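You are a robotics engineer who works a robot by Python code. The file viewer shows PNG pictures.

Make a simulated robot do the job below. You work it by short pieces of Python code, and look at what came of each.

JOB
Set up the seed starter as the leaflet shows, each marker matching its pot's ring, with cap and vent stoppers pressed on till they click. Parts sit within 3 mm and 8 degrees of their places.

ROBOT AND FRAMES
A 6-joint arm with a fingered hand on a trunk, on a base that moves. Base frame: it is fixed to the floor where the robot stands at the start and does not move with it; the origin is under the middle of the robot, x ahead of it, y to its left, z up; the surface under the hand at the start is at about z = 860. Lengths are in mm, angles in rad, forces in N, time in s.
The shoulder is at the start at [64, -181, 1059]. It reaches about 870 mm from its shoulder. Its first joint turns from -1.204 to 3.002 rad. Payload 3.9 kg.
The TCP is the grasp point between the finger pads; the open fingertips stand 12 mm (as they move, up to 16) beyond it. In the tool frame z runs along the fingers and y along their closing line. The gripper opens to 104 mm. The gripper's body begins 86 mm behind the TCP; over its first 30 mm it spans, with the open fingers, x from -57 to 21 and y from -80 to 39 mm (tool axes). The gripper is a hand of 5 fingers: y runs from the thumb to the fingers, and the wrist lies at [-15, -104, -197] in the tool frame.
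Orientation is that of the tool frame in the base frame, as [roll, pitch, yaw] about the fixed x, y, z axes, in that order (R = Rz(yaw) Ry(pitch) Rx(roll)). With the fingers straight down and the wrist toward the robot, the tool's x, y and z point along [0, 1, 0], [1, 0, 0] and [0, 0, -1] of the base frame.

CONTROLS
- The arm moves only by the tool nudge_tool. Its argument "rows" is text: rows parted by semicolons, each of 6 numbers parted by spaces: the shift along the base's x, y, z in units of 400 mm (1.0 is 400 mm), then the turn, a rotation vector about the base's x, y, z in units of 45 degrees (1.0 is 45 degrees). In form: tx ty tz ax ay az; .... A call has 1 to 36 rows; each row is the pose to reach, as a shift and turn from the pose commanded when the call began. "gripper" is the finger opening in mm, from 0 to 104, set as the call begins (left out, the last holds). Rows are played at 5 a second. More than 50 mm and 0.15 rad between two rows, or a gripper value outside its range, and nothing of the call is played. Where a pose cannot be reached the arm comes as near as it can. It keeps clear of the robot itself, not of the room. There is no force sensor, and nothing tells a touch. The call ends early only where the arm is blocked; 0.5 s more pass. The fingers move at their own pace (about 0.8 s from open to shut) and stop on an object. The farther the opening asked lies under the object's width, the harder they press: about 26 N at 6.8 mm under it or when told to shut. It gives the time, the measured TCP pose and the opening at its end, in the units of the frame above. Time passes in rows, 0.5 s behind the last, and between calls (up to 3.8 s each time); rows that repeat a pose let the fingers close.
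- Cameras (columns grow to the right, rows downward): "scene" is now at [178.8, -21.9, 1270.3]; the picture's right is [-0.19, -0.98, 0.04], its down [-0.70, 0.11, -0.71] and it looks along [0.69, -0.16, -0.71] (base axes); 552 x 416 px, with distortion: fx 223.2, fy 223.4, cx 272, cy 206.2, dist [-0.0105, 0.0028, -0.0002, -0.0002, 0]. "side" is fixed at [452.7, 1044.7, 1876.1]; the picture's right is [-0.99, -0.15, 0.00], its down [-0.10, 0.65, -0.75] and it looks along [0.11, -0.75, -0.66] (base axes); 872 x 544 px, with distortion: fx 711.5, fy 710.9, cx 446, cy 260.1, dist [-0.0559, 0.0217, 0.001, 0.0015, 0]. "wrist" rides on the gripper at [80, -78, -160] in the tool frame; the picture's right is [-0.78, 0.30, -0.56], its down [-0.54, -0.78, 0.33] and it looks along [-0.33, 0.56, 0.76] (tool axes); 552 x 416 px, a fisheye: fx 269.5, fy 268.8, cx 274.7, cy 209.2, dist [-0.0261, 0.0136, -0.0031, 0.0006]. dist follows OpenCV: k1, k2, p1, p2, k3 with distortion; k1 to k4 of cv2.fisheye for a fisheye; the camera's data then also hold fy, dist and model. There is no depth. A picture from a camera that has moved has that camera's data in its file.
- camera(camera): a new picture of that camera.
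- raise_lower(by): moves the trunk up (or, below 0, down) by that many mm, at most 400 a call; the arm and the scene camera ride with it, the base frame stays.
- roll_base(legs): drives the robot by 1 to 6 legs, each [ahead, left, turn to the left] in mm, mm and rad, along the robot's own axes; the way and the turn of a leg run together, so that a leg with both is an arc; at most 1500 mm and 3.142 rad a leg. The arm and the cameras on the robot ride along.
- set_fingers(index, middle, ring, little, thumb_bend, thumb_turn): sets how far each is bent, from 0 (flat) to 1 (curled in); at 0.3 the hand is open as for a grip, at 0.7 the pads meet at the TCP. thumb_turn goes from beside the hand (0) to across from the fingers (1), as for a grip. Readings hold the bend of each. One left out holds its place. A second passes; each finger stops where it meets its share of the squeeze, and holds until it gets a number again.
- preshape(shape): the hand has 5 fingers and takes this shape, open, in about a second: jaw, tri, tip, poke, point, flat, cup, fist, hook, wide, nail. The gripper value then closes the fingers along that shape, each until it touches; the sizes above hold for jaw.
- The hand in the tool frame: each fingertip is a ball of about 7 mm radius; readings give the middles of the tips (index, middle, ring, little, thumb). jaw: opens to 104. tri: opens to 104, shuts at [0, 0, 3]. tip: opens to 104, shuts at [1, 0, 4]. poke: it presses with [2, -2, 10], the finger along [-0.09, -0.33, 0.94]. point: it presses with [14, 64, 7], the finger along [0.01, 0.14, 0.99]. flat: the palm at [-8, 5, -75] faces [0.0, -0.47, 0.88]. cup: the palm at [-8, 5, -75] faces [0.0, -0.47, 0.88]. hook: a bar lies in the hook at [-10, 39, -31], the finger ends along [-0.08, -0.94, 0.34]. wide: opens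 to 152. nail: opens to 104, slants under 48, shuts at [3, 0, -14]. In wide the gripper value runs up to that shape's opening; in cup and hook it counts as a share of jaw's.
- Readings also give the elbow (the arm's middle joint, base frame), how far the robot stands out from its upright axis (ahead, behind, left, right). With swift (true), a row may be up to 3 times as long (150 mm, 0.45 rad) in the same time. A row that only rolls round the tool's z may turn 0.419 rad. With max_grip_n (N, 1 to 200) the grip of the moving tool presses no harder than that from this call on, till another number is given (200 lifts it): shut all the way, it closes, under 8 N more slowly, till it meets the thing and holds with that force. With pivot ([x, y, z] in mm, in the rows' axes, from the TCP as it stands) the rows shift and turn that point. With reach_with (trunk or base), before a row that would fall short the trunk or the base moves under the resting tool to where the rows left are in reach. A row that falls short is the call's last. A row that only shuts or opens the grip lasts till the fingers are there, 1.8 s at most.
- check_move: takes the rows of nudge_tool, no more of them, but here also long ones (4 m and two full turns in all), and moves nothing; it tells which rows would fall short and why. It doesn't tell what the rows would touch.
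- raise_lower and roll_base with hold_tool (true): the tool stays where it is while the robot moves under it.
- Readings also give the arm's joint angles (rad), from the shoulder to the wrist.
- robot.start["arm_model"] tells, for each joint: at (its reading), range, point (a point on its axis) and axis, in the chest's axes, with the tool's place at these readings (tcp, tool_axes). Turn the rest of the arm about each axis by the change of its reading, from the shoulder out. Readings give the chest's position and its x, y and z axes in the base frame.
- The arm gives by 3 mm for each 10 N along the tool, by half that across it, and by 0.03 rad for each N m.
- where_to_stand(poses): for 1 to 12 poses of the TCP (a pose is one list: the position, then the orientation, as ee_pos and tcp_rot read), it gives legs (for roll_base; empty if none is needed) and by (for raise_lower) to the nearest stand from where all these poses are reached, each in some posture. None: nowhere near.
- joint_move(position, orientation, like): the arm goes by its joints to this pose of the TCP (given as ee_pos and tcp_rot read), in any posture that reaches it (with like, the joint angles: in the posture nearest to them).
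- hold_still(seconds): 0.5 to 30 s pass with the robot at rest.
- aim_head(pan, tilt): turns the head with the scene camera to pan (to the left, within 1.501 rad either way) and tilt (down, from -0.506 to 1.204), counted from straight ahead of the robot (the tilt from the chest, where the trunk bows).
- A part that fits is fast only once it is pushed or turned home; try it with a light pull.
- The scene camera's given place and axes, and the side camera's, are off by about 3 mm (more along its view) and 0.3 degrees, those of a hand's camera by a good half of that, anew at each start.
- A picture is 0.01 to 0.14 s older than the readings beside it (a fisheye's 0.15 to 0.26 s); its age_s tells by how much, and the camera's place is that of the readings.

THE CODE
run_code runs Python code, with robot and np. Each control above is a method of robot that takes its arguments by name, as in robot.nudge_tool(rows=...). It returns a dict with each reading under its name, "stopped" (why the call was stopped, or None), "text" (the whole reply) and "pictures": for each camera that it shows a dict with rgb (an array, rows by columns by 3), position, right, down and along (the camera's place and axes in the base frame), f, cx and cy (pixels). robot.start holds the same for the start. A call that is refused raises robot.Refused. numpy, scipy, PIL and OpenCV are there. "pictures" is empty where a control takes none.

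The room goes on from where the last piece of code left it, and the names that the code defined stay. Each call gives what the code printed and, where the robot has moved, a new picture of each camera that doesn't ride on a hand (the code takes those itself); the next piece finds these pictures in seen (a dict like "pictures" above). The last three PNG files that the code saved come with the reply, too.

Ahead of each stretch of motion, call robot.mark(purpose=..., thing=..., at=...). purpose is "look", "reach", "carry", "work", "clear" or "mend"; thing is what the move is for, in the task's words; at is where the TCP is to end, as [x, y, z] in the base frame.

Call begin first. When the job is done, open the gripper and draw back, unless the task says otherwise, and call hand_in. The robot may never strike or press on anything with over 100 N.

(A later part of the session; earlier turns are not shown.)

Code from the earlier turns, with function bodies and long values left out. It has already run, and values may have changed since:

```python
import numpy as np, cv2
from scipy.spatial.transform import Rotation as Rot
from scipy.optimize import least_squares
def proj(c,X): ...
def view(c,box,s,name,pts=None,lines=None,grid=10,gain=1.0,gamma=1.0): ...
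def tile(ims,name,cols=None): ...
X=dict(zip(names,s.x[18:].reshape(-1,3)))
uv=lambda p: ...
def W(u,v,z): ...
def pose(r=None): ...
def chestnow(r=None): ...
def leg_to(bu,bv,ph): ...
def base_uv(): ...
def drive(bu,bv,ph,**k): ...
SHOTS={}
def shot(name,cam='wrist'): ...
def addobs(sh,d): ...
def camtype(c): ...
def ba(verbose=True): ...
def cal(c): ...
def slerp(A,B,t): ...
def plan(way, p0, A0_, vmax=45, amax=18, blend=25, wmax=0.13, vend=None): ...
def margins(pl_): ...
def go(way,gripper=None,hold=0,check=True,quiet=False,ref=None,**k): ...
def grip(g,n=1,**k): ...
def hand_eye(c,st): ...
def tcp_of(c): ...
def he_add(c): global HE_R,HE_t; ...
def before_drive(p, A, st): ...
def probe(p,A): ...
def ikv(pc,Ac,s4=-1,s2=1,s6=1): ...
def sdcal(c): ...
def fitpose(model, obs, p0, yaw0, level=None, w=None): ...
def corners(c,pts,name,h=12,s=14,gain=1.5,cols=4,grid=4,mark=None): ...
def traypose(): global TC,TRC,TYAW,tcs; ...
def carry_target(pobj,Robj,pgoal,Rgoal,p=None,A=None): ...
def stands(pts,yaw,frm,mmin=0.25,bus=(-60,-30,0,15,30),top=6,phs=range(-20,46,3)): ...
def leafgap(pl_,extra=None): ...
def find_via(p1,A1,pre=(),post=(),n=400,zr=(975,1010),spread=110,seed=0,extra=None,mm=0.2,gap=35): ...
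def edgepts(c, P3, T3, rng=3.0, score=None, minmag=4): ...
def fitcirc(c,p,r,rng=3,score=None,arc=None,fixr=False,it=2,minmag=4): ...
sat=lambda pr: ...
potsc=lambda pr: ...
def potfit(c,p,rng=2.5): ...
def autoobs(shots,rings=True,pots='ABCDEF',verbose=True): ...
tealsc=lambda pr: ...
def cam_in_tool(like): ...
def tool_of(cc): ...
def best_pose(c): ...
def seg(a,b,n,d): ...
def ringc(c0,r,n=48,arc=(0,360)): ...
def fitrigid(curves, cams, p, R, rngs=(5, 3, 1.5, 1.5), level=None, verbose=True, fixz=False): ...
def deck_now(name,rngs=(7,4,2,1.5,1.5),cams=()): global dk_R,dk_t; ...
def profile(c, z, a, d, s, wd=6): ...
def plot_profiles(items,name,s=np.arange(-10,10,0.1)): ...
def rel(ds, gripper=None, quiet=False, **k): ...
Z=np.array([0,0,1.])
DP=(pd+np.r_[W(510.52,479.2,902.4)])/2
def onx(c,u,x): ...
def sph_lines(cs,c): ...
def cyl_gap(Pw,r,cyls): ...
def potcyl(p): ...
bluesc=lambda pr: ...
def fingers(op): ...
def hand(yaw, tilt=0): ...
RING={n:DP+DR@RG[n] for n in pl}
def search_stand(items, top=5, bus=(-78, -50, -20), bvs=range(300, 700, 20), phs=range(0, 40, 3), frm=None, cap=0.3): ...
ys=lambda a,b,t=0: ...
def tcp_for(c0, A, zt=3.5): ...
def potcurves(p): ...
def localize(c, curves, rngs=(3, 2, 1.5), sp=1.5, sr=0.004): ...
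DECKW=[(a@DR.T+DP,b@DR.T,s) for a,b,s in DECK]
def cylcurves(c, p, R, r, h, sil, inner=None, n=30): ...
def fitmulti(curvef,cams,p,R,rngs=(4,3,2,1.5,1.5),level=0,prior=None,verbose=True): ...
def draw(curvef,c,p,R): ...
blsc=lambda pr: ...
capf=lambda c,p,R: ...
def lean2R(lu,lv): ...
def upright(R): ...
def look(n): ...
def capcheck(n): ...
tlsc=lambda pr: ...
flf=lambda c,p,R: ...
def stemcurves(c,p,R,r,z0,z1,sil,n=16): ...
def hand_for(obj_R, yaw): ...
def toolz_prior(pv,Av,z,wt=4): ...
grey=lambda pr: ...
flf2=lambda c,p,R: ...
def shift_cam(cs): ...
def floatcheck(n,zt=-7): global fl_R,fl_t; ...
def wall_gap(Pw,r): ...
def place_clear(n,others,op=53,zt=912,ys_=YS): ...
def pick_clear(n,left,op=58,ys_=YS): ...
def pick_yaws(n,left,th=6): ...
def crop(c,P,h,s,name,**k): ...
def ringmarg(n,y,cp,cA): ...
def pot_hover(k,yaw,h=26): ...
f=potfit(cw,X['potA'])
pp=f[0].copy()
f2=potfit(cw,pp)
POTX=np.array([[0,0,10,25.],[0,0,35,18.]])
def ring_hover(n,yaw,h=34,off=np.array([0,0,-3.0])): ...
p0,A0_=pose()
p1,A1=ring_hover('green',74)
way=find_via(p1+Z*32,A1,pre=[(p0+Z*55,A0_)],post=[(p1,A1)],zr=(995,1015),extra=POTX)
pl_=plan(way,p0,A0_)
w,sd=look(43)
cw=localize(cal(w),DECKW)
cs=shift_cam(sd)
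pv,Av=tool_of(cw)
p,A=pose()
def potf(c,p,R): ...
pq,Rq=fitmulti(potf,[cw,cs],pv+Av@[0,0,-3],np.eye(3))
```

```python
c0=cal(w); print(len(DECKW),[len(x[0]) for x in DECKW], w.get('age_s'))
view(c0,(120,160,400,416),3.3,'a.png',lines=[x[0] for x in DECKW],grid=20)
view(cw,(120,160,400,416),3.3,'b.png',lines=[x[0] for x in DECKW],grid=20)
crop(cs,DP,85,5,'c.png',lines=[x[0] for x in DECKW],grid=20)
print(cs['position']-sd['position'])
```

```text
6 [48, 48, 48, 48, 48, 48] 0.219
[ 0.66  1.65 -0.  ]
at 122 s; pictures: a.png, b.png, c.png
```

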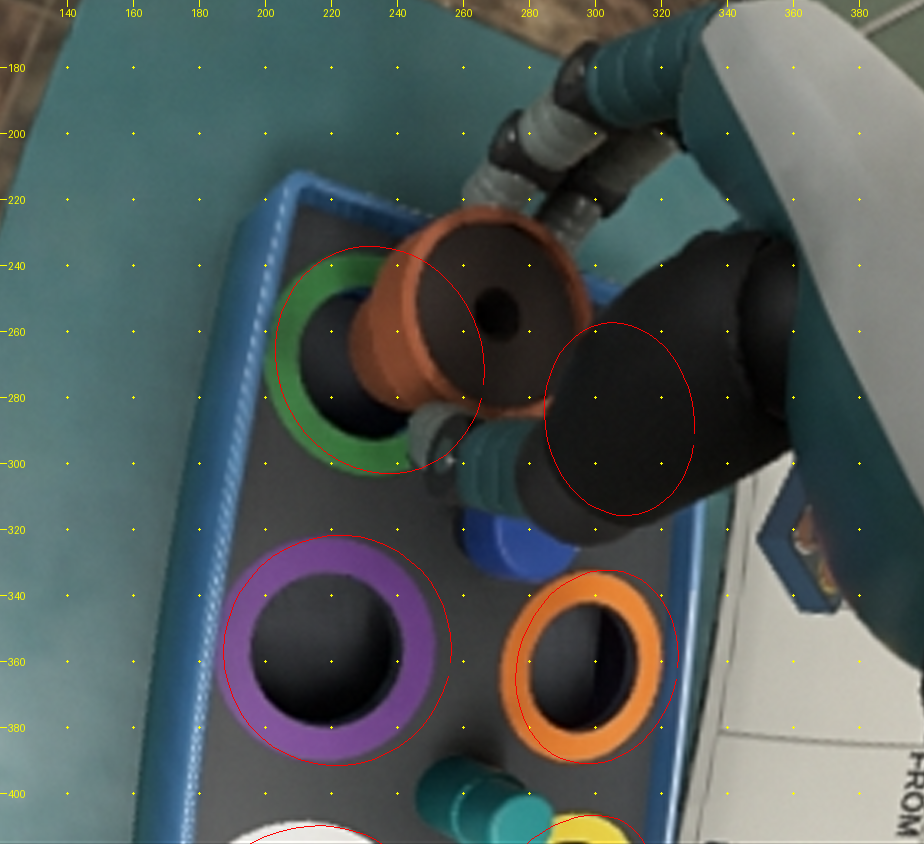

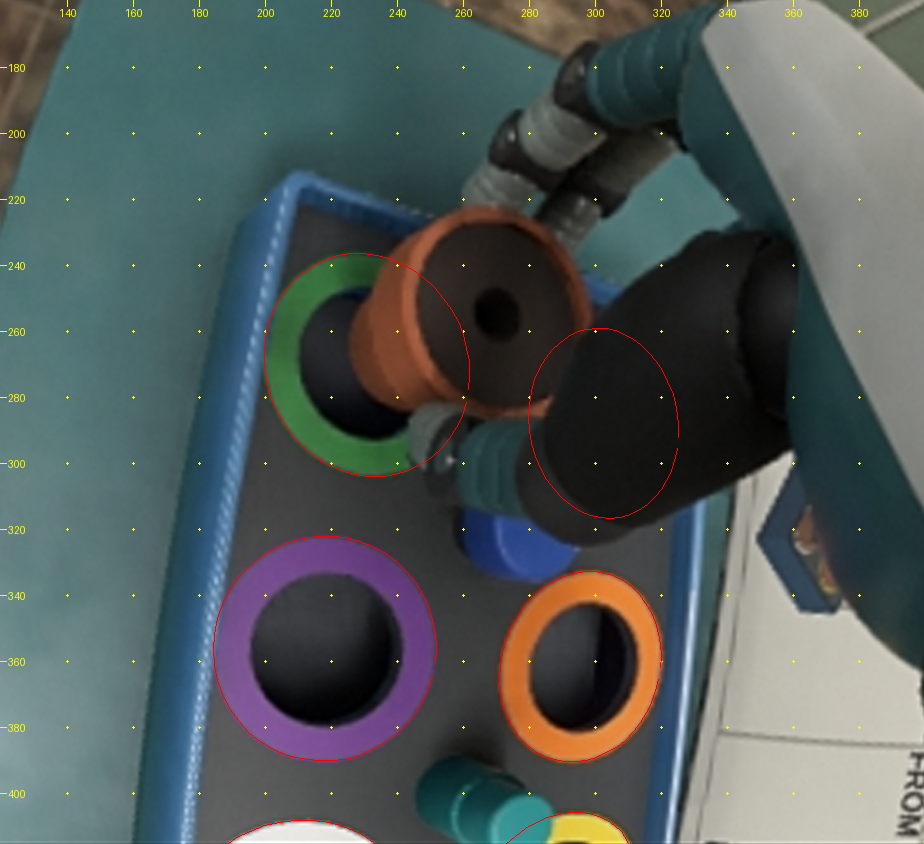

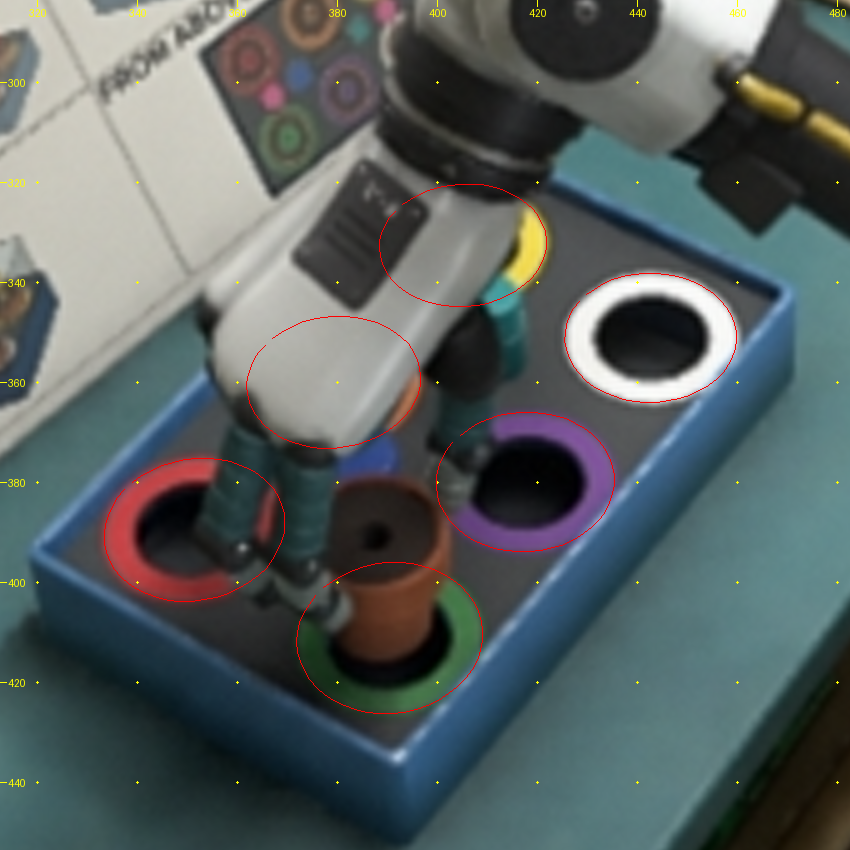

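```python
w,sd=look(44); cw=localize(cal(w),DECKW); cs=shift_cam(sd); pv,Av=tool_of(cw); p,A=pose()
pq,Rq=fitmulti(potf,[cw,cs],pv+Av@[0,2,-3],np.eye(3))
print('in tool',Av.T@(pq-pv),'bottom off',uv(pq-Rq[:,2]*46.3-RING['green']),'top off',uv(pq-RING['green']))
a=crop(cw,pq-Z*25,75,5,'a.png',lines=draw(potf,cw,pq,Rq)); b=crop(cs,pq-Z*25,40,9,'b.png',lines=draw(potf,cs,pq,Rq))
```

```text
localize shift [0.32 0.61 6.16] mrad [-0.57  2.78 -3.06] inl 124 / 143
uv [473.82 564.41] z 962.1 lean (u,v) deg [ 0.54 -0.9 ] inl 120 / 194
in tool [-0.37  2.6  -0.04] bottom off [1.88 4.08] top off [2.32 3.36]
at 122 s; pictures: a.png, b.png
```

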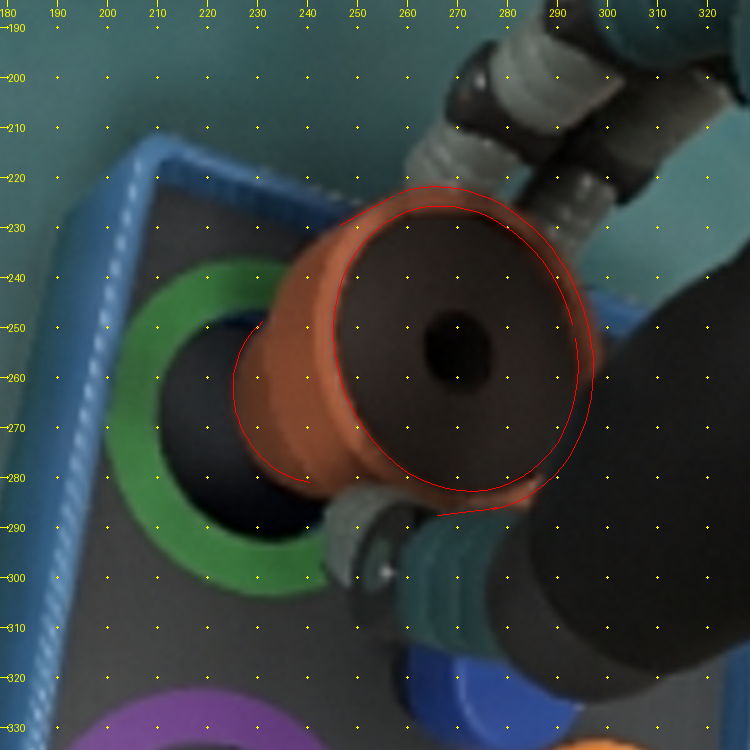

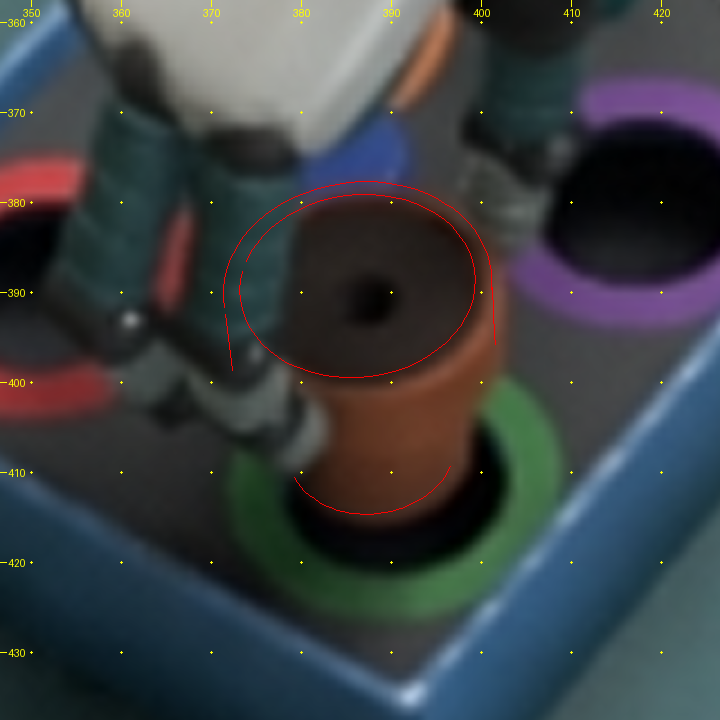

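```python
d=-W(1.5,3.0,0)
r=rel([d*.8-Z*8,d-Z*20,d-Z*30,d-Z*35,d-Z*35])
w,sd=look(45); cw=localize(cal(w),DECKW); cs=shift_cam(sd); pv,Av=tool_of(cw); p,A=pose()
pq,Rq=fitmulti(potf,[cw,cs],pv+Av@[0,2,-3],np.eye(3))
print('in tool',Av.T@(pq-pv),'bottom off',uv(pq-Rq[:,2]*46.3-RING['green']),'top off',uv(pq-RING['green']))
a=crop(cw,pq-Z*15,75,5,'a.png',lines=draw(potf,cw,pq,Rq)); b=crop(cs,pq-Z*15,40,9,'b.png',lines=draw(potf,cs,pq,Rq))
```

```text
t 122.7 moved uv [-1.59 -4.01] dz -33.1 z 923.0 grip 42.3 None
localize shift [0.41 1.73 3.78] mrad [-2.94 -0.85 -3.08] inl 110 / 122
uv [471.38 560.13] z 927.5 lean (u,v) deg [-0.74 -0.76] inl 143 / 197
in tool [-0.04  2.31 -1.  ] bottom off [ 0.46 -0.3 ] top off [-0.13 -0.92]
at 123 s; pictures: scene, side, a.png, b.png
```

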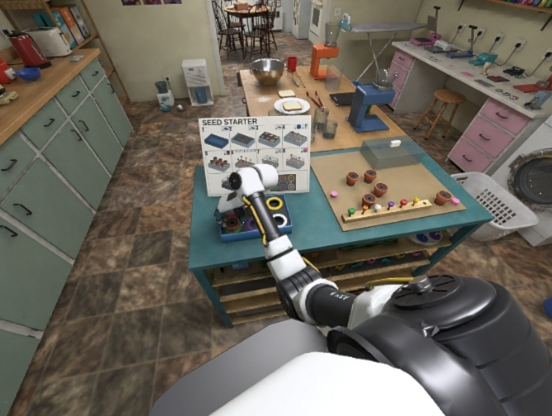

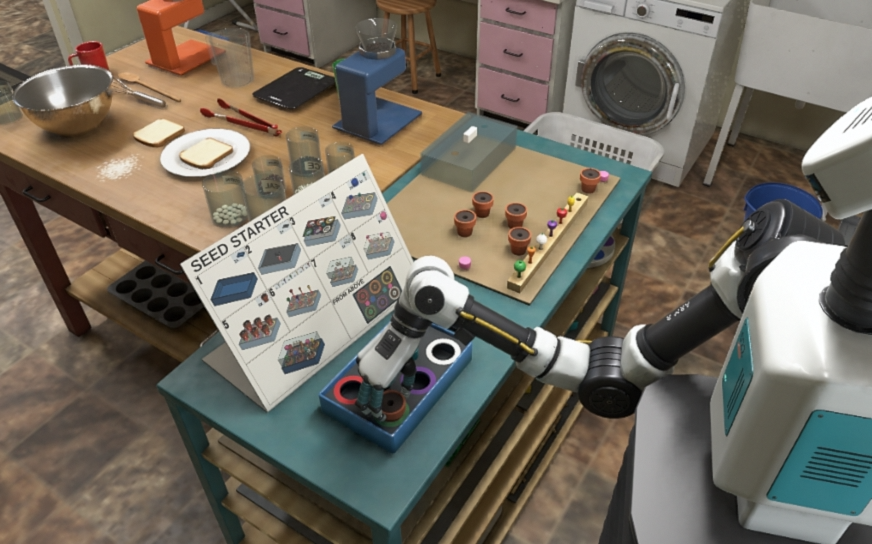

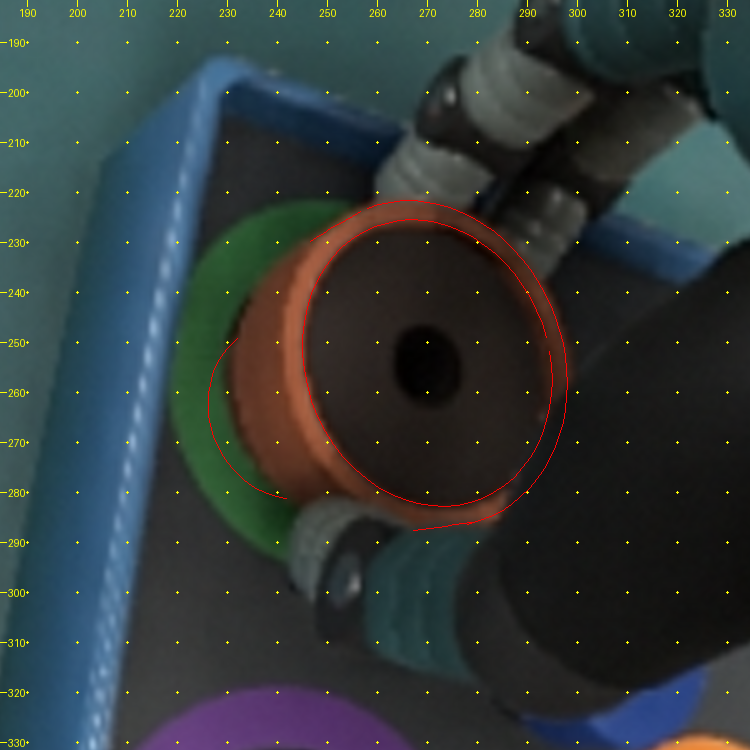

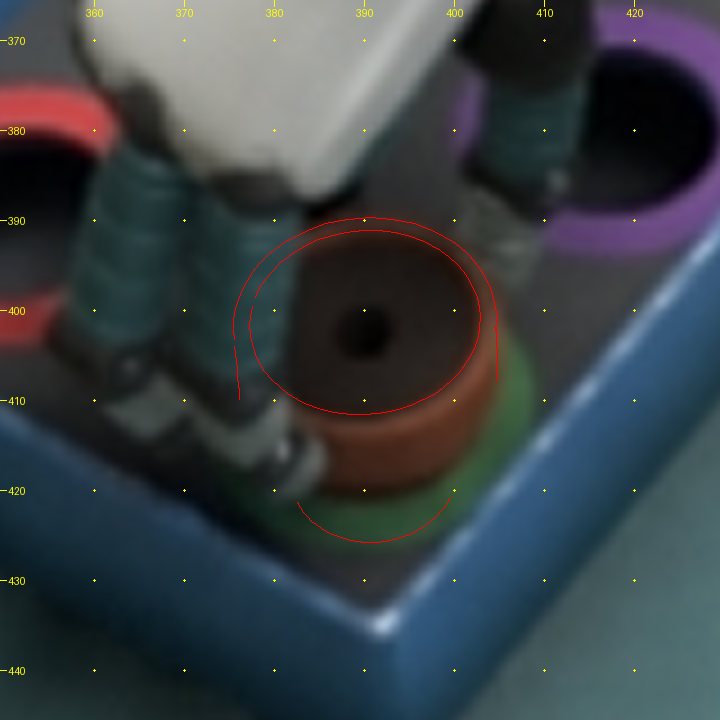

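```python
r=rel([-Z*2.5])
p0,A0_=pose(); p1,A1=pot_hover('B',-35)
way=find_via(p1+Z*25,A1,pre=[(p0+Z*40,A0_)],post=[(p1,A1)],zr=(975,995))
pl_=plan(way,p0,A0_); print(np.round(margins(pl_),2)); print(np.round([np.r_[uv(p),p[2]] for p,A in pl_]).T)
robot.mark(purpose='clear',thing='first pot',at=list(map(float,p0+Z*40)))
r=grip(57)
w,sd=look(46); cw=localize(cal(w),DECKW); cs=shift_cam(sd)
pq,Rq=fitmulti(potf,[cw,cs],np.r_[RING['green'][:2],924],np.eye(3),level=30); print('top off',uv(pq-RING['green']))
a=crop(cw,pq-Z*15,75,5,'a.png',lines=draw(potf,cw,pq,Rq)[:2]); b=crop(cs,pq-Z*15,40,9,'b.png',lines=draw(potf,cs,pq,Rq)[:2])
```

```text
t 123.4 moved uv [0.09 0.04] dz -0.7 z 922.3 grip 42.5 None
via [564.78 251.46] 976 yaw 18 min margin 0.17 leaf gap 46
[0.17 0.2  0.28 0.37 0.45 0.52 0.58 0.64 0.69 0.72 0.74 0.75 0.75 0.75 0.74 0.62 0.47 0.36 0.31]
[[470. 472. 482. 494. 506. 518. 530. 542. 554. 565. 573. 581. 588. 596. 604. 611. 619. 621. 622.]
 [557. 551. 518. 479. 441. 403. 364. 326. 288. 251. 222. 195. 167. 139. 112.  84.  57.  47.  46.]
 [934. 957. 964. 966. 967. 969. 971. 972. 974. 975. 974. 973. 971. 969. 968. 966. 964. 950. 939.]]
t 124.8 grip 56.9 tcp [647.8, 335.8, 919.1] tips [[9.0, 35.8, 4.5], [-9.3, 35.3, 3.8], [-25.1, -6.5, -57.0], [-36.4, -7.3, -63.5], [-0.1, -36.3, 2.8]] None
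localize shift [0.74 0.99 1.91] mrad [-2.51  0.2  -0.31] inl 104 / 127
uv [471.1  563.86] z 922.7 lean (u,v) deg [ 1.17 11.41] inl 145 / 214
top off [-0.41  2.81]
at 125 s; pictures: scene, side, a.png, b.png
```

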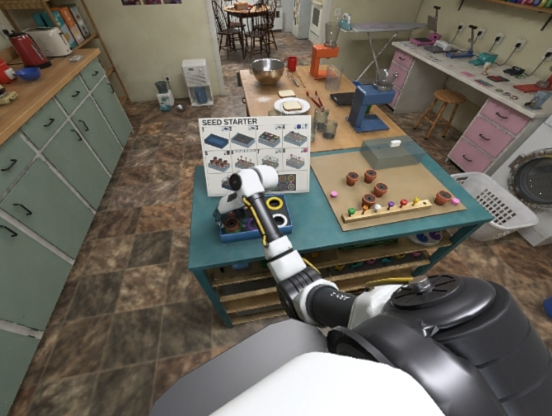

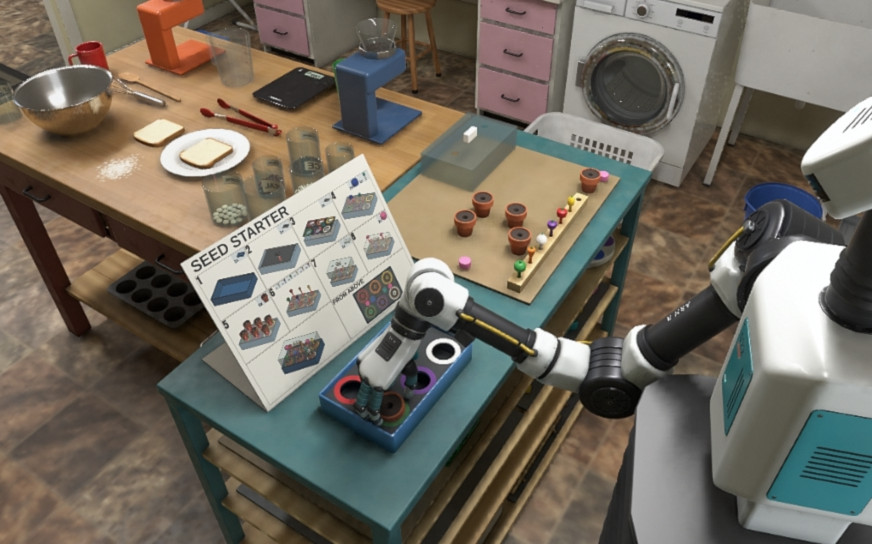

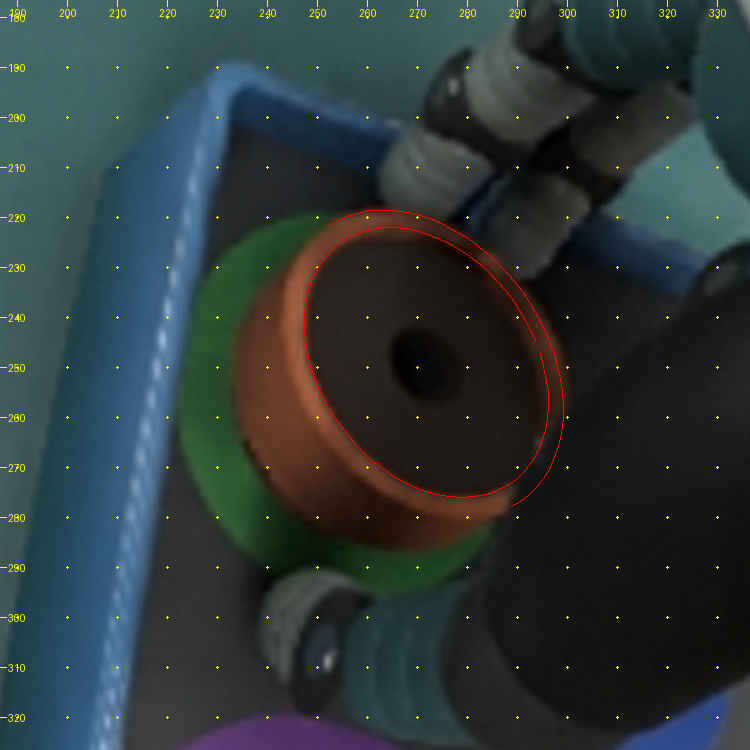

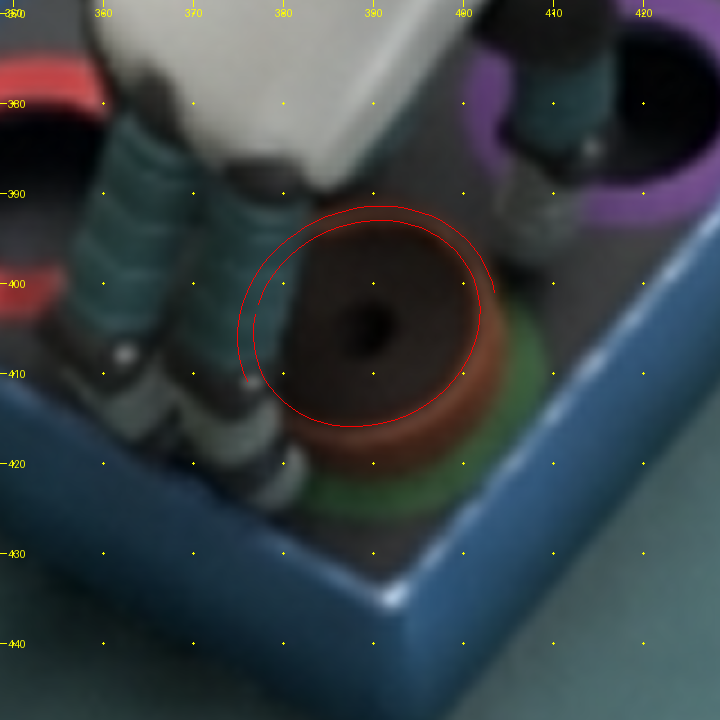

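```python
print(list(SHOTS.keys()))
c=cal('w44'); view(c,(215,210,310,300),9,'a.png',gain=1.3,gamma=0.7)
c=sdcal(SHOTS['sd46']); view(c,(440,180,545,265),9,'b.png',gamma=0.7)
view(c,(225,275,335,385),8,'c.png',grid=50)
```

```text
['sc0', 'sd0', 'w0', 'sc1', 'w1', 'sc2', 'sd2', 'w2', 'w3', 'w4', 'w5', 'sd5', 'sc5', 'w5b', 'sd5b', 'sc5b', 'w5c', 'w6', 'sd6', 'sc6', 'w7', 'sd7', 'sc7', 'w8', 'sd8', 'sc8', 'w9', 'sd9', 'w10', 'sd10', 'w11', 'w12', 'sd12', 'w13', 'w14', 'sd14', 'w15', 'sd15', 'sc15', 'w16', 'sd16', 'sc16', 'w17', 'sd17', 'w18', 'sd18', 'sc18', 'w19', 'w20', 'w21', 'w22', 'sd22', 'sc22', 'w23', 'sd23', 'w24', 'sd24', 'w25', 'sd25', 'w26', 'sd26', 'w27', 'sd27', 'w28', 'sd28', 'w29', 'sd29', 'w30', 'sd30', 'w31', 'w32', 'w33', 'sd33', 'sc33', 'w34', 'sd34', 'sc34', 'w35', 'sd35', 'w36', 'sd36', 'w37', 'sd37', 'w38', 'sd38', 'w39', 'sd39', 'w40', 'sd40', 'w41', 'sd41', 'w42', 'sd42', 'w43', 'sd43', 'w44', 'sd44', 'w45', 'sd45', 'w46', 'sd46']
at 125 s; pictures: a.png, b.png, c.png
```

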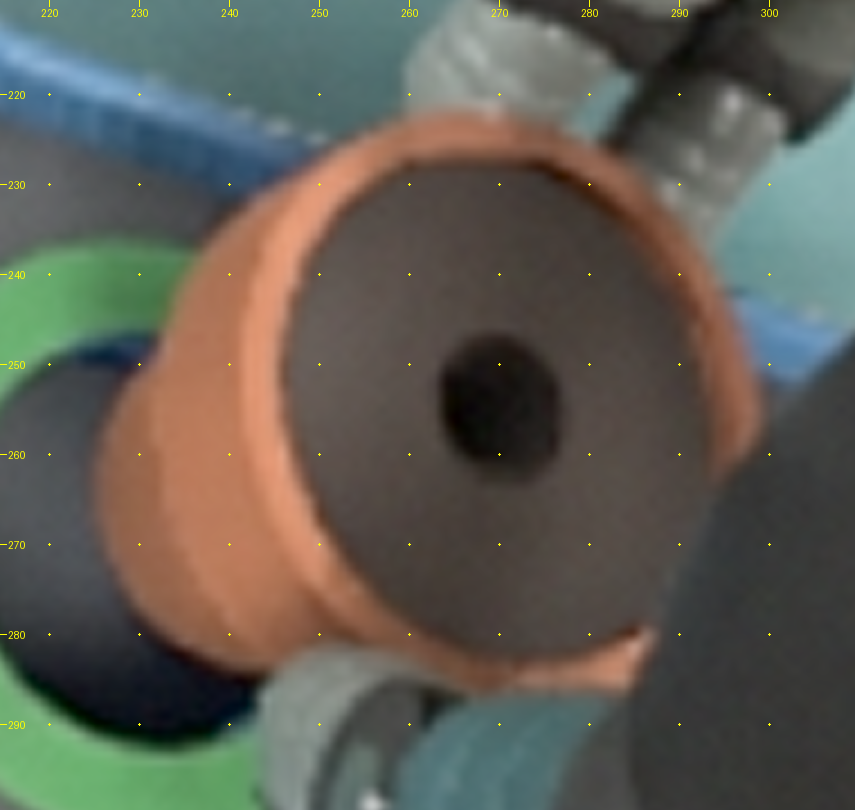

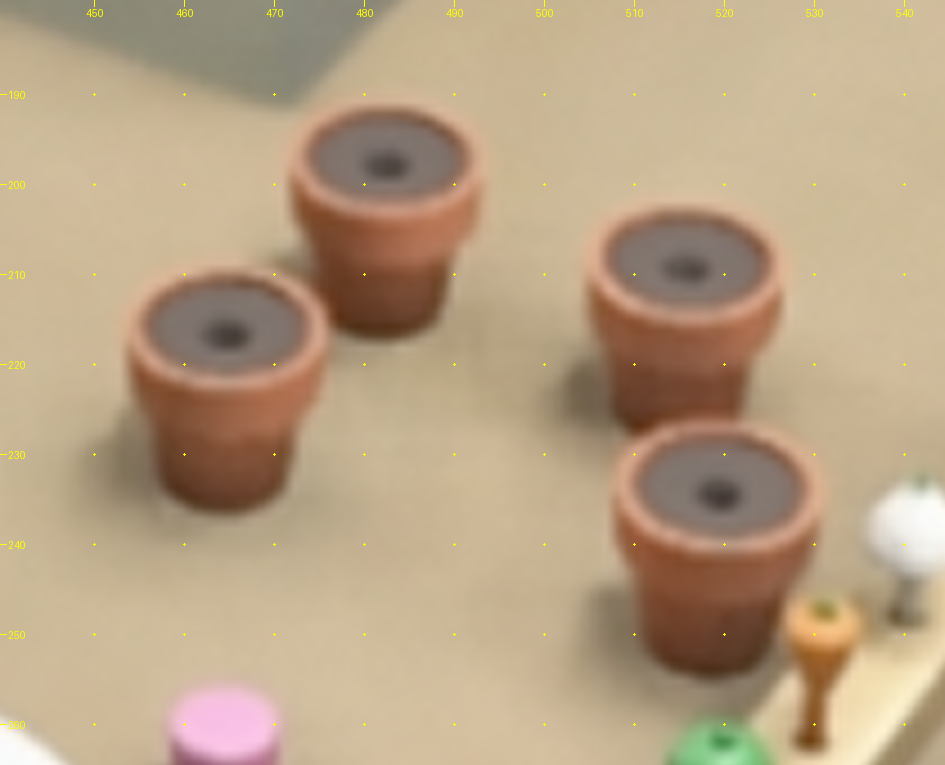

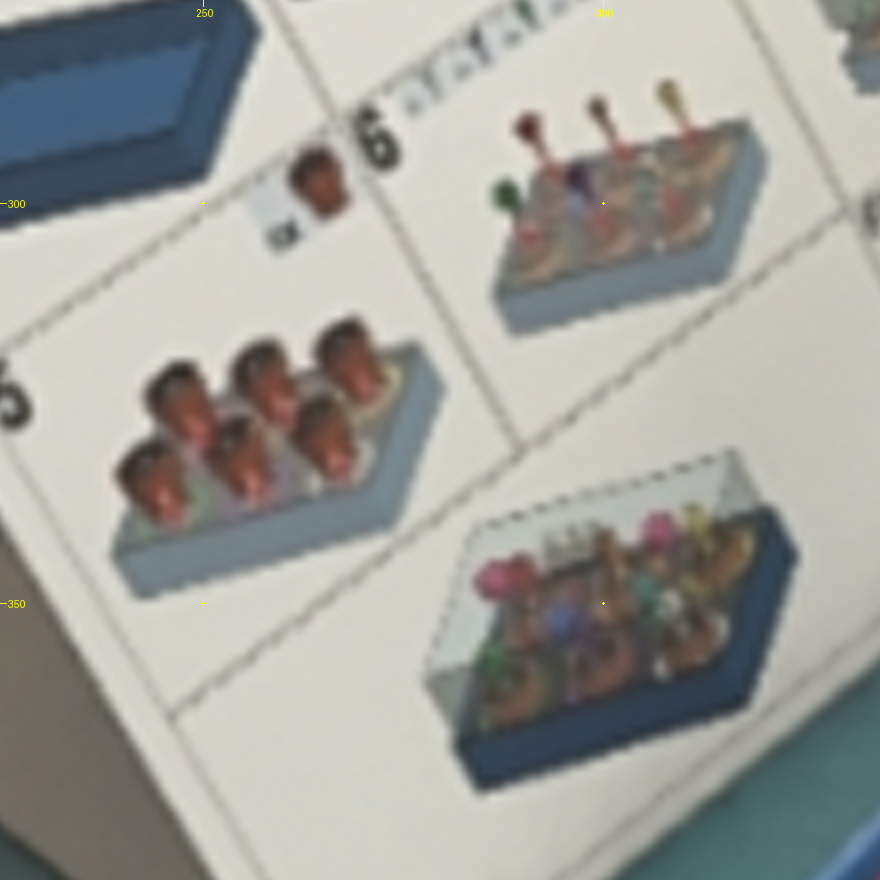

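```python
res=[]
for n in SHOTS:
    if not n.startswith('w'): continue
    c=cal(n)
    for k in 'ABCDEF':
        P=X['pot'+k]; d=P-c['position']; 
        if np.dot(d,c['along'])<=0: continue
        u_=proj(c,np.array([P]))[0]
        if 25<u_[0]<527 and 25<u_[1]<390 and np.linalg.norm(d)<340:
            rgb=c['rgb'][int(u_[1]),int(u_[0])]
            res.append((n,k,round(np.linalg.norm(d)),round(np.degrees(np.arcsin(-d[2]/np.linalg.norm(d)))),u_.round()))
for x in res: print(x)
```

```text
('w1', 'B', 319, 46, array([42., 94.]))
('w1', 'C', 279, 55, array([ 93., 132.]))
('w1', 'D', 254, 64, array([ 36., 200.]))
('w2', 'B', 274, 34, array([41., 36.]))
('w2', 'C', 226, 43, array([100.,  74.]))
('w3', 'C', 207, 39, array([99., 53.]))
('w4', 'A', 282, 54, array([193., 153.]))
('w4', 'B', 301, 49, array([260., 183.]))
('w4', 'D', 309, 47, array([312., 274.]))
('w4', 'E', 258, 62, array([247., 303.]))
('w10', 'A', 275, 46, array([159.,  95.]))
('w10', 'B', 227, 60, array([119., 158.]))
('w10', 'C', 202, 77, array([ 74., 252.]))
('w11', 'A', 233, 35, array([180.,  46.]))
('w11', 'B', 175, 50, array([128., 108.]))
('w11', 'C', 141, 71, array([ 59., 227.]))
('w12', 'A', 280, 47, array([157., 100.]))
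('w12', 'B', 234, 61, array([118., 163.]))
('w12', 'C', 210, 77, array([ 77., 255.]))
('w13', 'A', 336, 43, array([244., 129.]))
('w13', 'B', 286, 54, array([227., 182.]))
('w13', 'C', 252, 67, array([206., 255.]))
('w13', 'D', 243, 73, array([120., 220.]))
('w13', 'E', 282, 55, array([112., 134.]))
('w19', 'A', 178, 70, array([ 96., 180.]))
('w19', 'B', 206, 54, array([203., 174.]))
('w19', 'C', 259, 41, array([277., 173.]))
('w19', 'D', 254, 41, array([299., 260.]))
('w19', 'E', 216, 51, array([250., 338.]))
('w20', 'A', 126, 62, array([109., 144.]))
('w20', 'B', 163, 43, array([247., 148.]))
('w20', 'C', 225, 30, array([323., 154.]))
('w20', 'D', 221, 30, array([350., 255.]))
('w20', 'E', 176, 39, array([305., 352.]))
('w21', 'A', 125, 61, array([111., 142.]))
('w21', 'B', 163, 43, array([249., 147.]))
('w21', 'C', 225, 29, array([324., 154.]))
('w21', 'D', 220, 30, array([351., 254.]))
('w21', 'E', 175, 39, array([308., 352.]))
('w31', 'D', 213, 68, array([ 38., 219.]))
('w31', 'F', 274, 46, array([299., 225.]))
('w32', 'D', 185, 64, array([ 28., 209.]))
('w32', 'F', 251, 41, array([322., 219.]))
('w33', 'D', 213, 67, array([ 38., 222.]))
('w33', 'F', 271, 47, array([301., 226.]))
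('w41', 'A', 213, 59, array([252., 265.]))
('w41', 'B', 262, 44, array([327., 275.]))
('w41', 'C', 324, 34, array([376., 280.]))
('w41', 'D', 324, 35, array([379., 352.]))
('w42', 'A', 191, 54, array([275., 258.]))
('w42', 'B', 245, 39, array([351., 270.]))
('w42', 'C', 311, 30, array([397., 275.]))
('w42', 'D', 311, 30, array([401., 350.]))
at 125 s; pictures: none, as the robot has not moved
```

```python
def potlines(p,prof,R=np.eye(3)): return [ringc([0,0,-h],r,60)[0]@R.T+p for r,h in prof]
ims=[]
for n,k in [('w21','A'),('w21','B'),('w3','C'),('w11','A'),('w11','B'),('w21','E')]:
    c=cal(n); f=potfit(c,X['pot'+k],rng=4); P=f[0] if f is not None else X['pot'+k]; print(n,k,f)
    u_=proj(c,np.array([P-Z*20]))[0]; h=62
    ims.append(view(c,(int(u_[0]-h),int(max(0,u_[1]-h)),int(u_[0]+h),int(max(0,u_[1]-h)+2*h)),4,'t.png',gamma=0.75,grid=20))
tile(ims,'a.png',cols=3)
```

```text
w21 A (array([ 622.67, -118.18,  915.87]), np.float64(24.37036843549339), np.float64(21.267065773477455), 0.99, np.float64(0.032600979079658816))
w21 B (array([ 591.65, -193.98,  915.61]), np.float64(24.490437693688218), np.float64(21.221227025734738), 0.97, np.float64(0.1567388945322097))
w3 C (array([ 560.75, -270.88,  915.47]), np.float64(24.542831181874064), np.float64(21.249213797450615), 0.9, np.float64(0.16286808808730419))
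w11 A (array([ 623.23, -119.7 ,  915.87]), np.float64(24.48327362763382), np.float64(21.031467162560755), 1.0, np.float64(0.26829388969308704))
w11 B (array([ 592.08, -195.08,  915.61]), np.float64(24.439080920352787), np.float64(21.236235027564103), 0.99, np.float64(0.08461846634535432))
w21 E (array([ 467.55, -149.31,  915.65]), np.float64(24.467105973923356), np.float64(21.194272221096185), 0.76, np.float64(0.2302923057901047))
at 125 s; pictures: t.png, a.png
```

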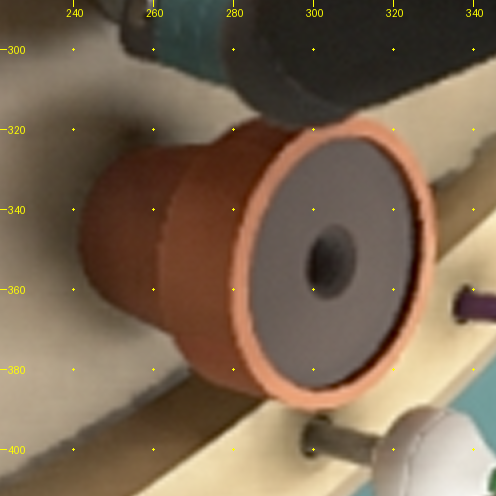

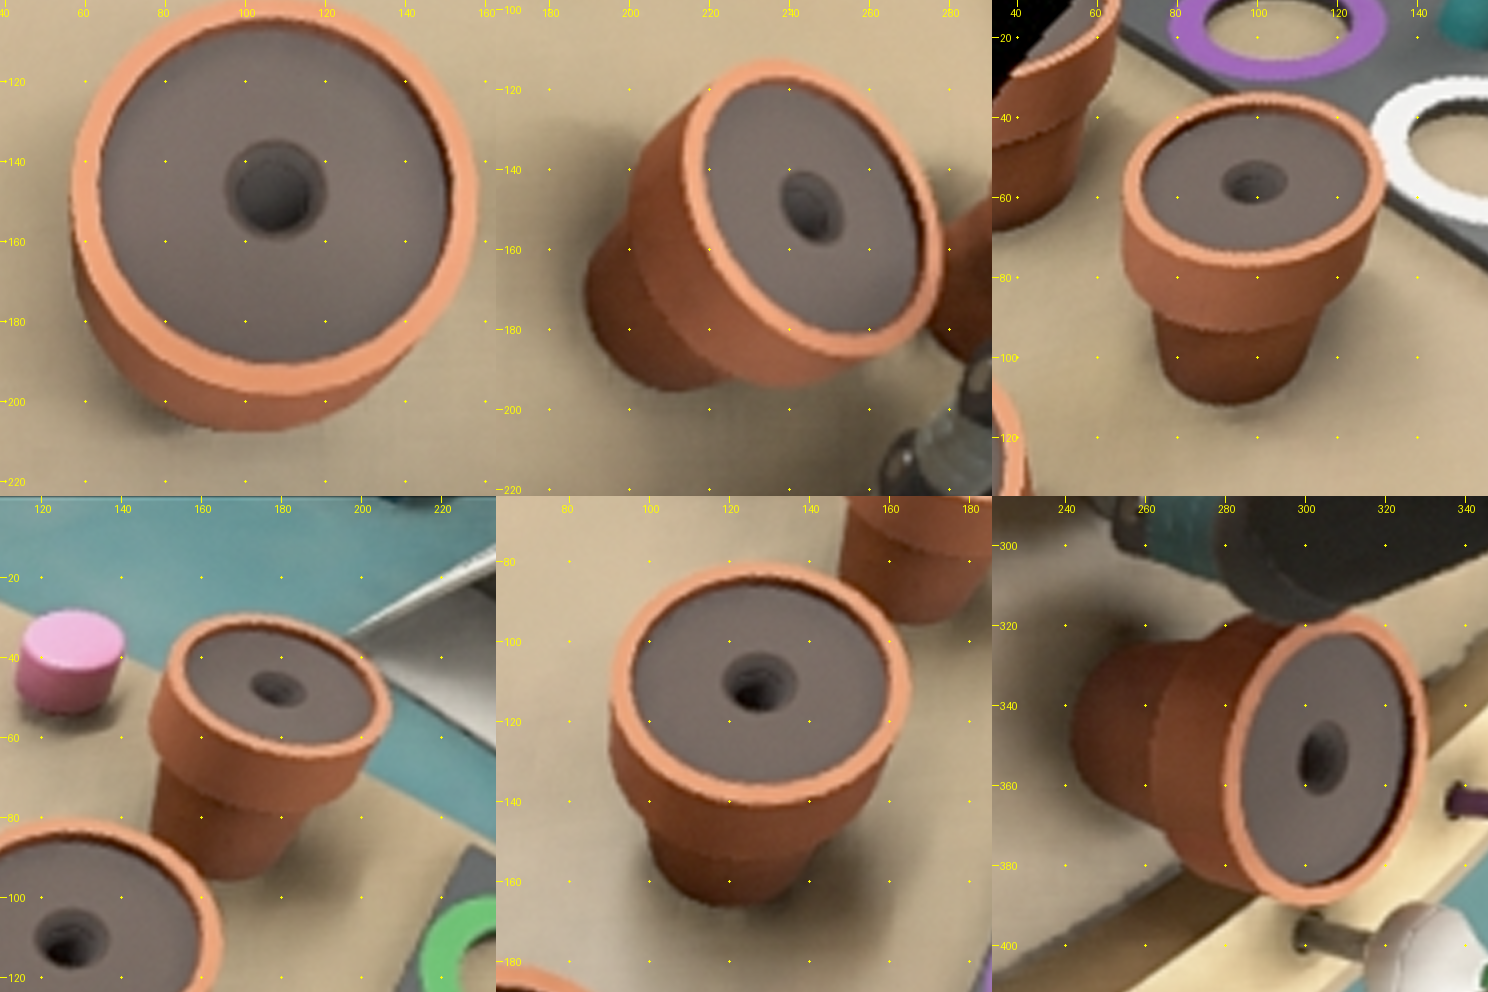

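```python
ims=[]
def fitarc(cs_,r,h,sc_,span=85,rngs=(3,2,1.5),fixh=False):
    x=np.array([r,h],float)
    for rng in rngs:
        data=[]
        for c,P in cs_:
            d=c['position']-P; a=np.degrees(np.arctan2(d[1],d[0])); Pm,Dm=ringc(P-Z*x[1],x[0],40,(a-span,a+span))
            e,ok,nn=edgepts(c,Pm,Dm,rng,sc_,minmag=2.5); data.append((c,P,Dm[ok],e[ok],nn[ok]))
        s=least_squares(lambda x_:np.concatenate([((proj(c,P-Z*x_[1]+D*x_[0])-e)*nn).sum(1) for c,P,D,e,nn in data]),x,loss='cauchy',f_scale=.5); x=s.x
    return x,(abs(s.fun)<.5).mean()
cs_=[]
for n,k in [('w21','A'),('w21','B'),('w3','C'),('w11','A'),('w11','B'),('w21','E')]:
    c=cal(n); cs_.append((c,potfit(c,X['pot'+k],rng=4)[0]))
print(fitarc(cs_,24,17,None),fitarc(cs_,23,20,None),fitarc(cs_[1:],16,46,potsc,span=70))
prof=[(24.3,0),(24,17),(16,46)]
for c,P in cs_:
    u_=proj(c,np.array([P-Z*20]))[0]; h=62
    ims.append(view(c,(int(u_[0]-h),int(max(0,u_[1]-h)),int(u_[0]+h),int(max(0,u_[1]-h)+2*h)),4,'t.png',gamma=0.75,grid=20,lines=potlines(P,prof)))
tile(ims,'a.png',cols=3)
```

```text
(array([24.3 , 16.03]), np.float64(0.9074889867841409)) (array([24.3 , 16.03]), np.float64(0.911504424778761)) (array([15.07, 45.82]), np.float64(0.7346938775510204))
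at 125 s; pictures: t.png, a.png
```

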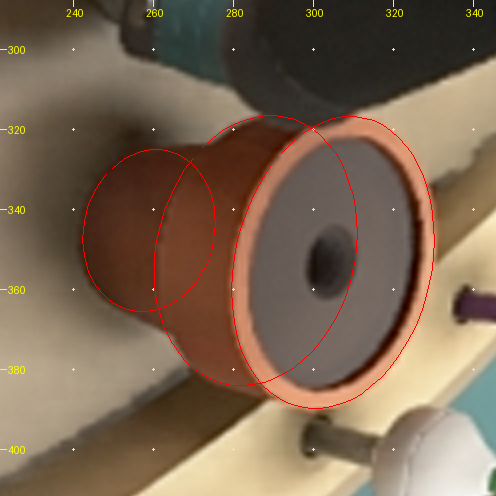

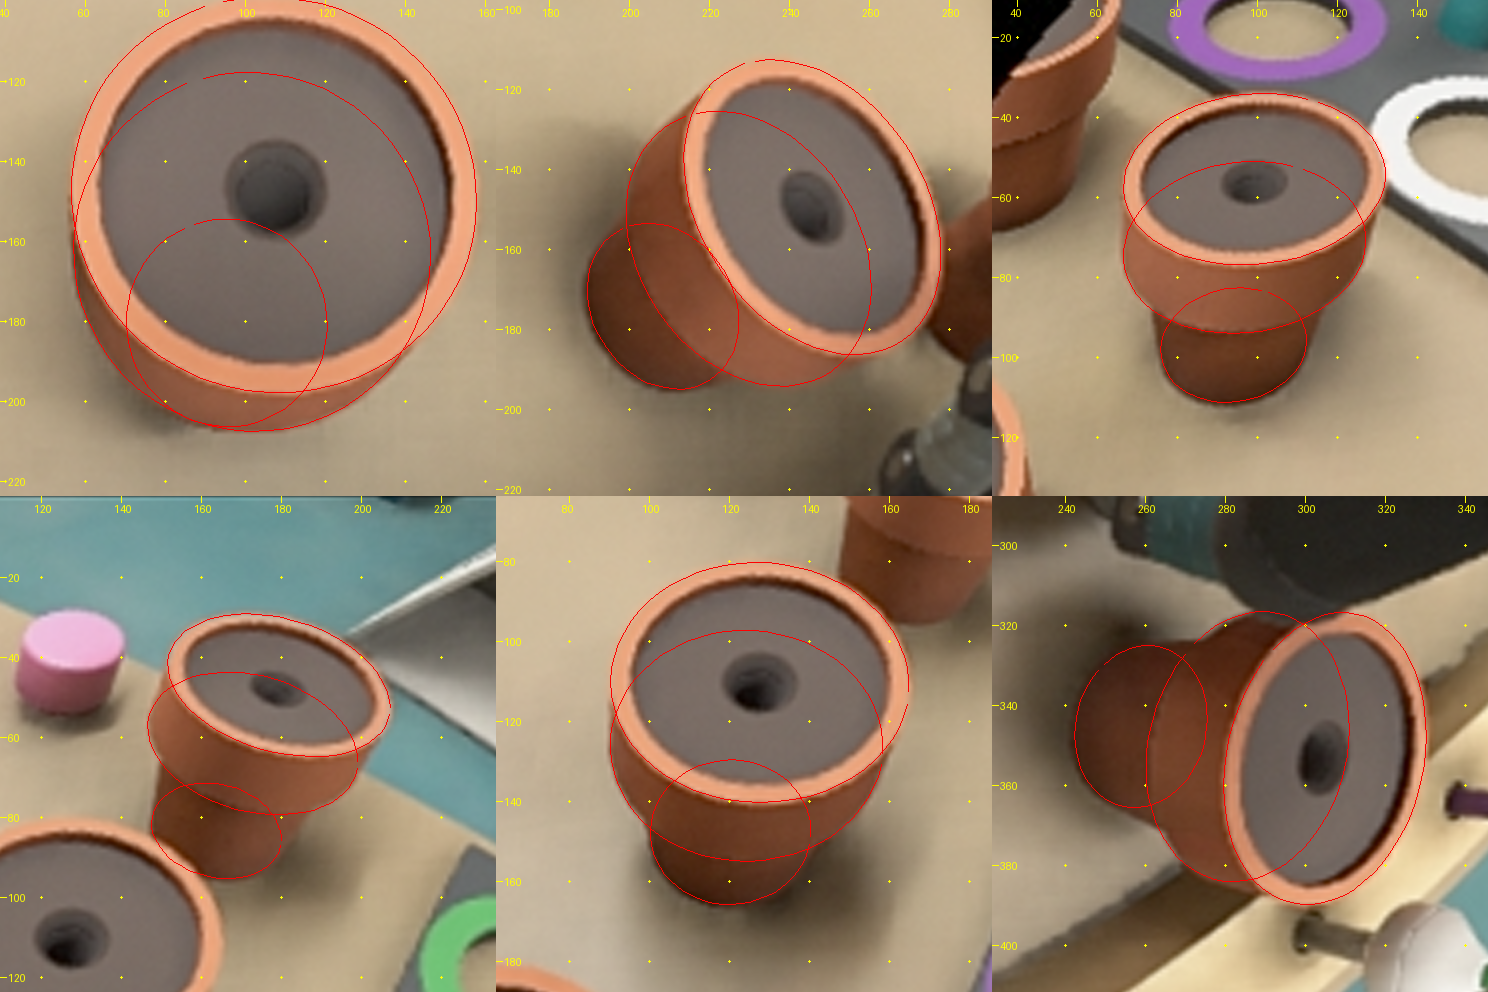

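```python
def potf(c,p,R,base=True):
    d=R.T@(c['position']-p); a=np.degrees(np.arctan2(d[1],d[0]))
    C=[ringc([0,0,0],24.3,40,(a+80,a+280))+(potsc,),ringc([0,0,0],21.2,60)+(lambda pr:-potsc(pr),),ringc([0,0,-16],24.3,40,(a-80,a+80))+(None if base else potsc,)]
    if base: C.append(ringc([0,0,-45.8],15.3,30,(a-70,a+70))+(potsc,))
    for s_ in (1,-1):
        D=np.array([np.cos(np.radians(a+s_*85)),np.sin(np.radians(a+s_*85)),0]); C.append(seg(D*24.3+[0,0,-2],D*24.3+[0,0,-14],6,D)+(potsc,))
    return C
potf2=lambda c,p,R:potf(c,p,R,False)
for n,nm in ((44,potf),(45,potf2),(46,potf2)):
    cw=localize(cal('w%d'%n),DECKW); cs=shift_cam(sdcal(SHOTS['sd%d'%n])); pv,Av=tool_of(cw)
    pq,Rq=fitmulti(nm,[cw,cs],pv+Av@[0,2,-2],np.eye(3) if n<46 else Rot.from_rotvec(-W(1,0,0)*0.19).as_matrix())
    print(n,'in tool',Av.T@(pq-pv),'top off',uv(pq-RING['green']),'tcp off',uv(pv-RING['green']),pv[2],'step off',uv(pq-Rq[:,2]*25-RING['green']))
a=crop(cw,pq-Z*15,60,6,'a.png',lines=draw(potf2,cw,pq,Rq)); b=crop(cs,pq-Z*15,30,12,'b.png',lines=draw(potf2,cs,pq,Rq))
```

```text
localize shift [0.32 0.61 6.16] mrad [-0.57  2.78 -3.06] inl 124 / 143
uv [474.15 564.41] z 961.5 lean (u,v) deg [ 1.05 -0.07] inl 147 / 237
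44 in tool [-0.71  2.69  0.59] top off [2.64 3.36] tcp off [1.22 0.97] 962.0667836855212 step off [2.18 3.39]
localize shift [0.41 1.73 3.78] mrad [-2.94 -0.85 -3.08] inl 110 / 122
uv [471.49 560.18] z 927.1 lean (u,v) deg [-0.83 -0.19] inl 194 / 239
45 in tool [-0.15  2.37 -0.61] top off [-0.02 -0.87] tcp off [-0.82 -3.11] 926.5431150774862 step off [ 0.34 -0.79]
localize shift [0.74 0.99 1.91] mrad [-2.51  0.2  -0.31] inl 104 / 127
uv [471.32 563.79] z 922.8 lean (u,v) deg [-0.65 11.88] inl 190 / 235
46 in tool [ 1.16  5.53 -3.7 ] top off [-0.19  2.74] tcp off [-0.62 -2.91] 919.1539835246294 step off [ 0.09 -2.44]
at 125 s; pictures: a.png, b.png
```

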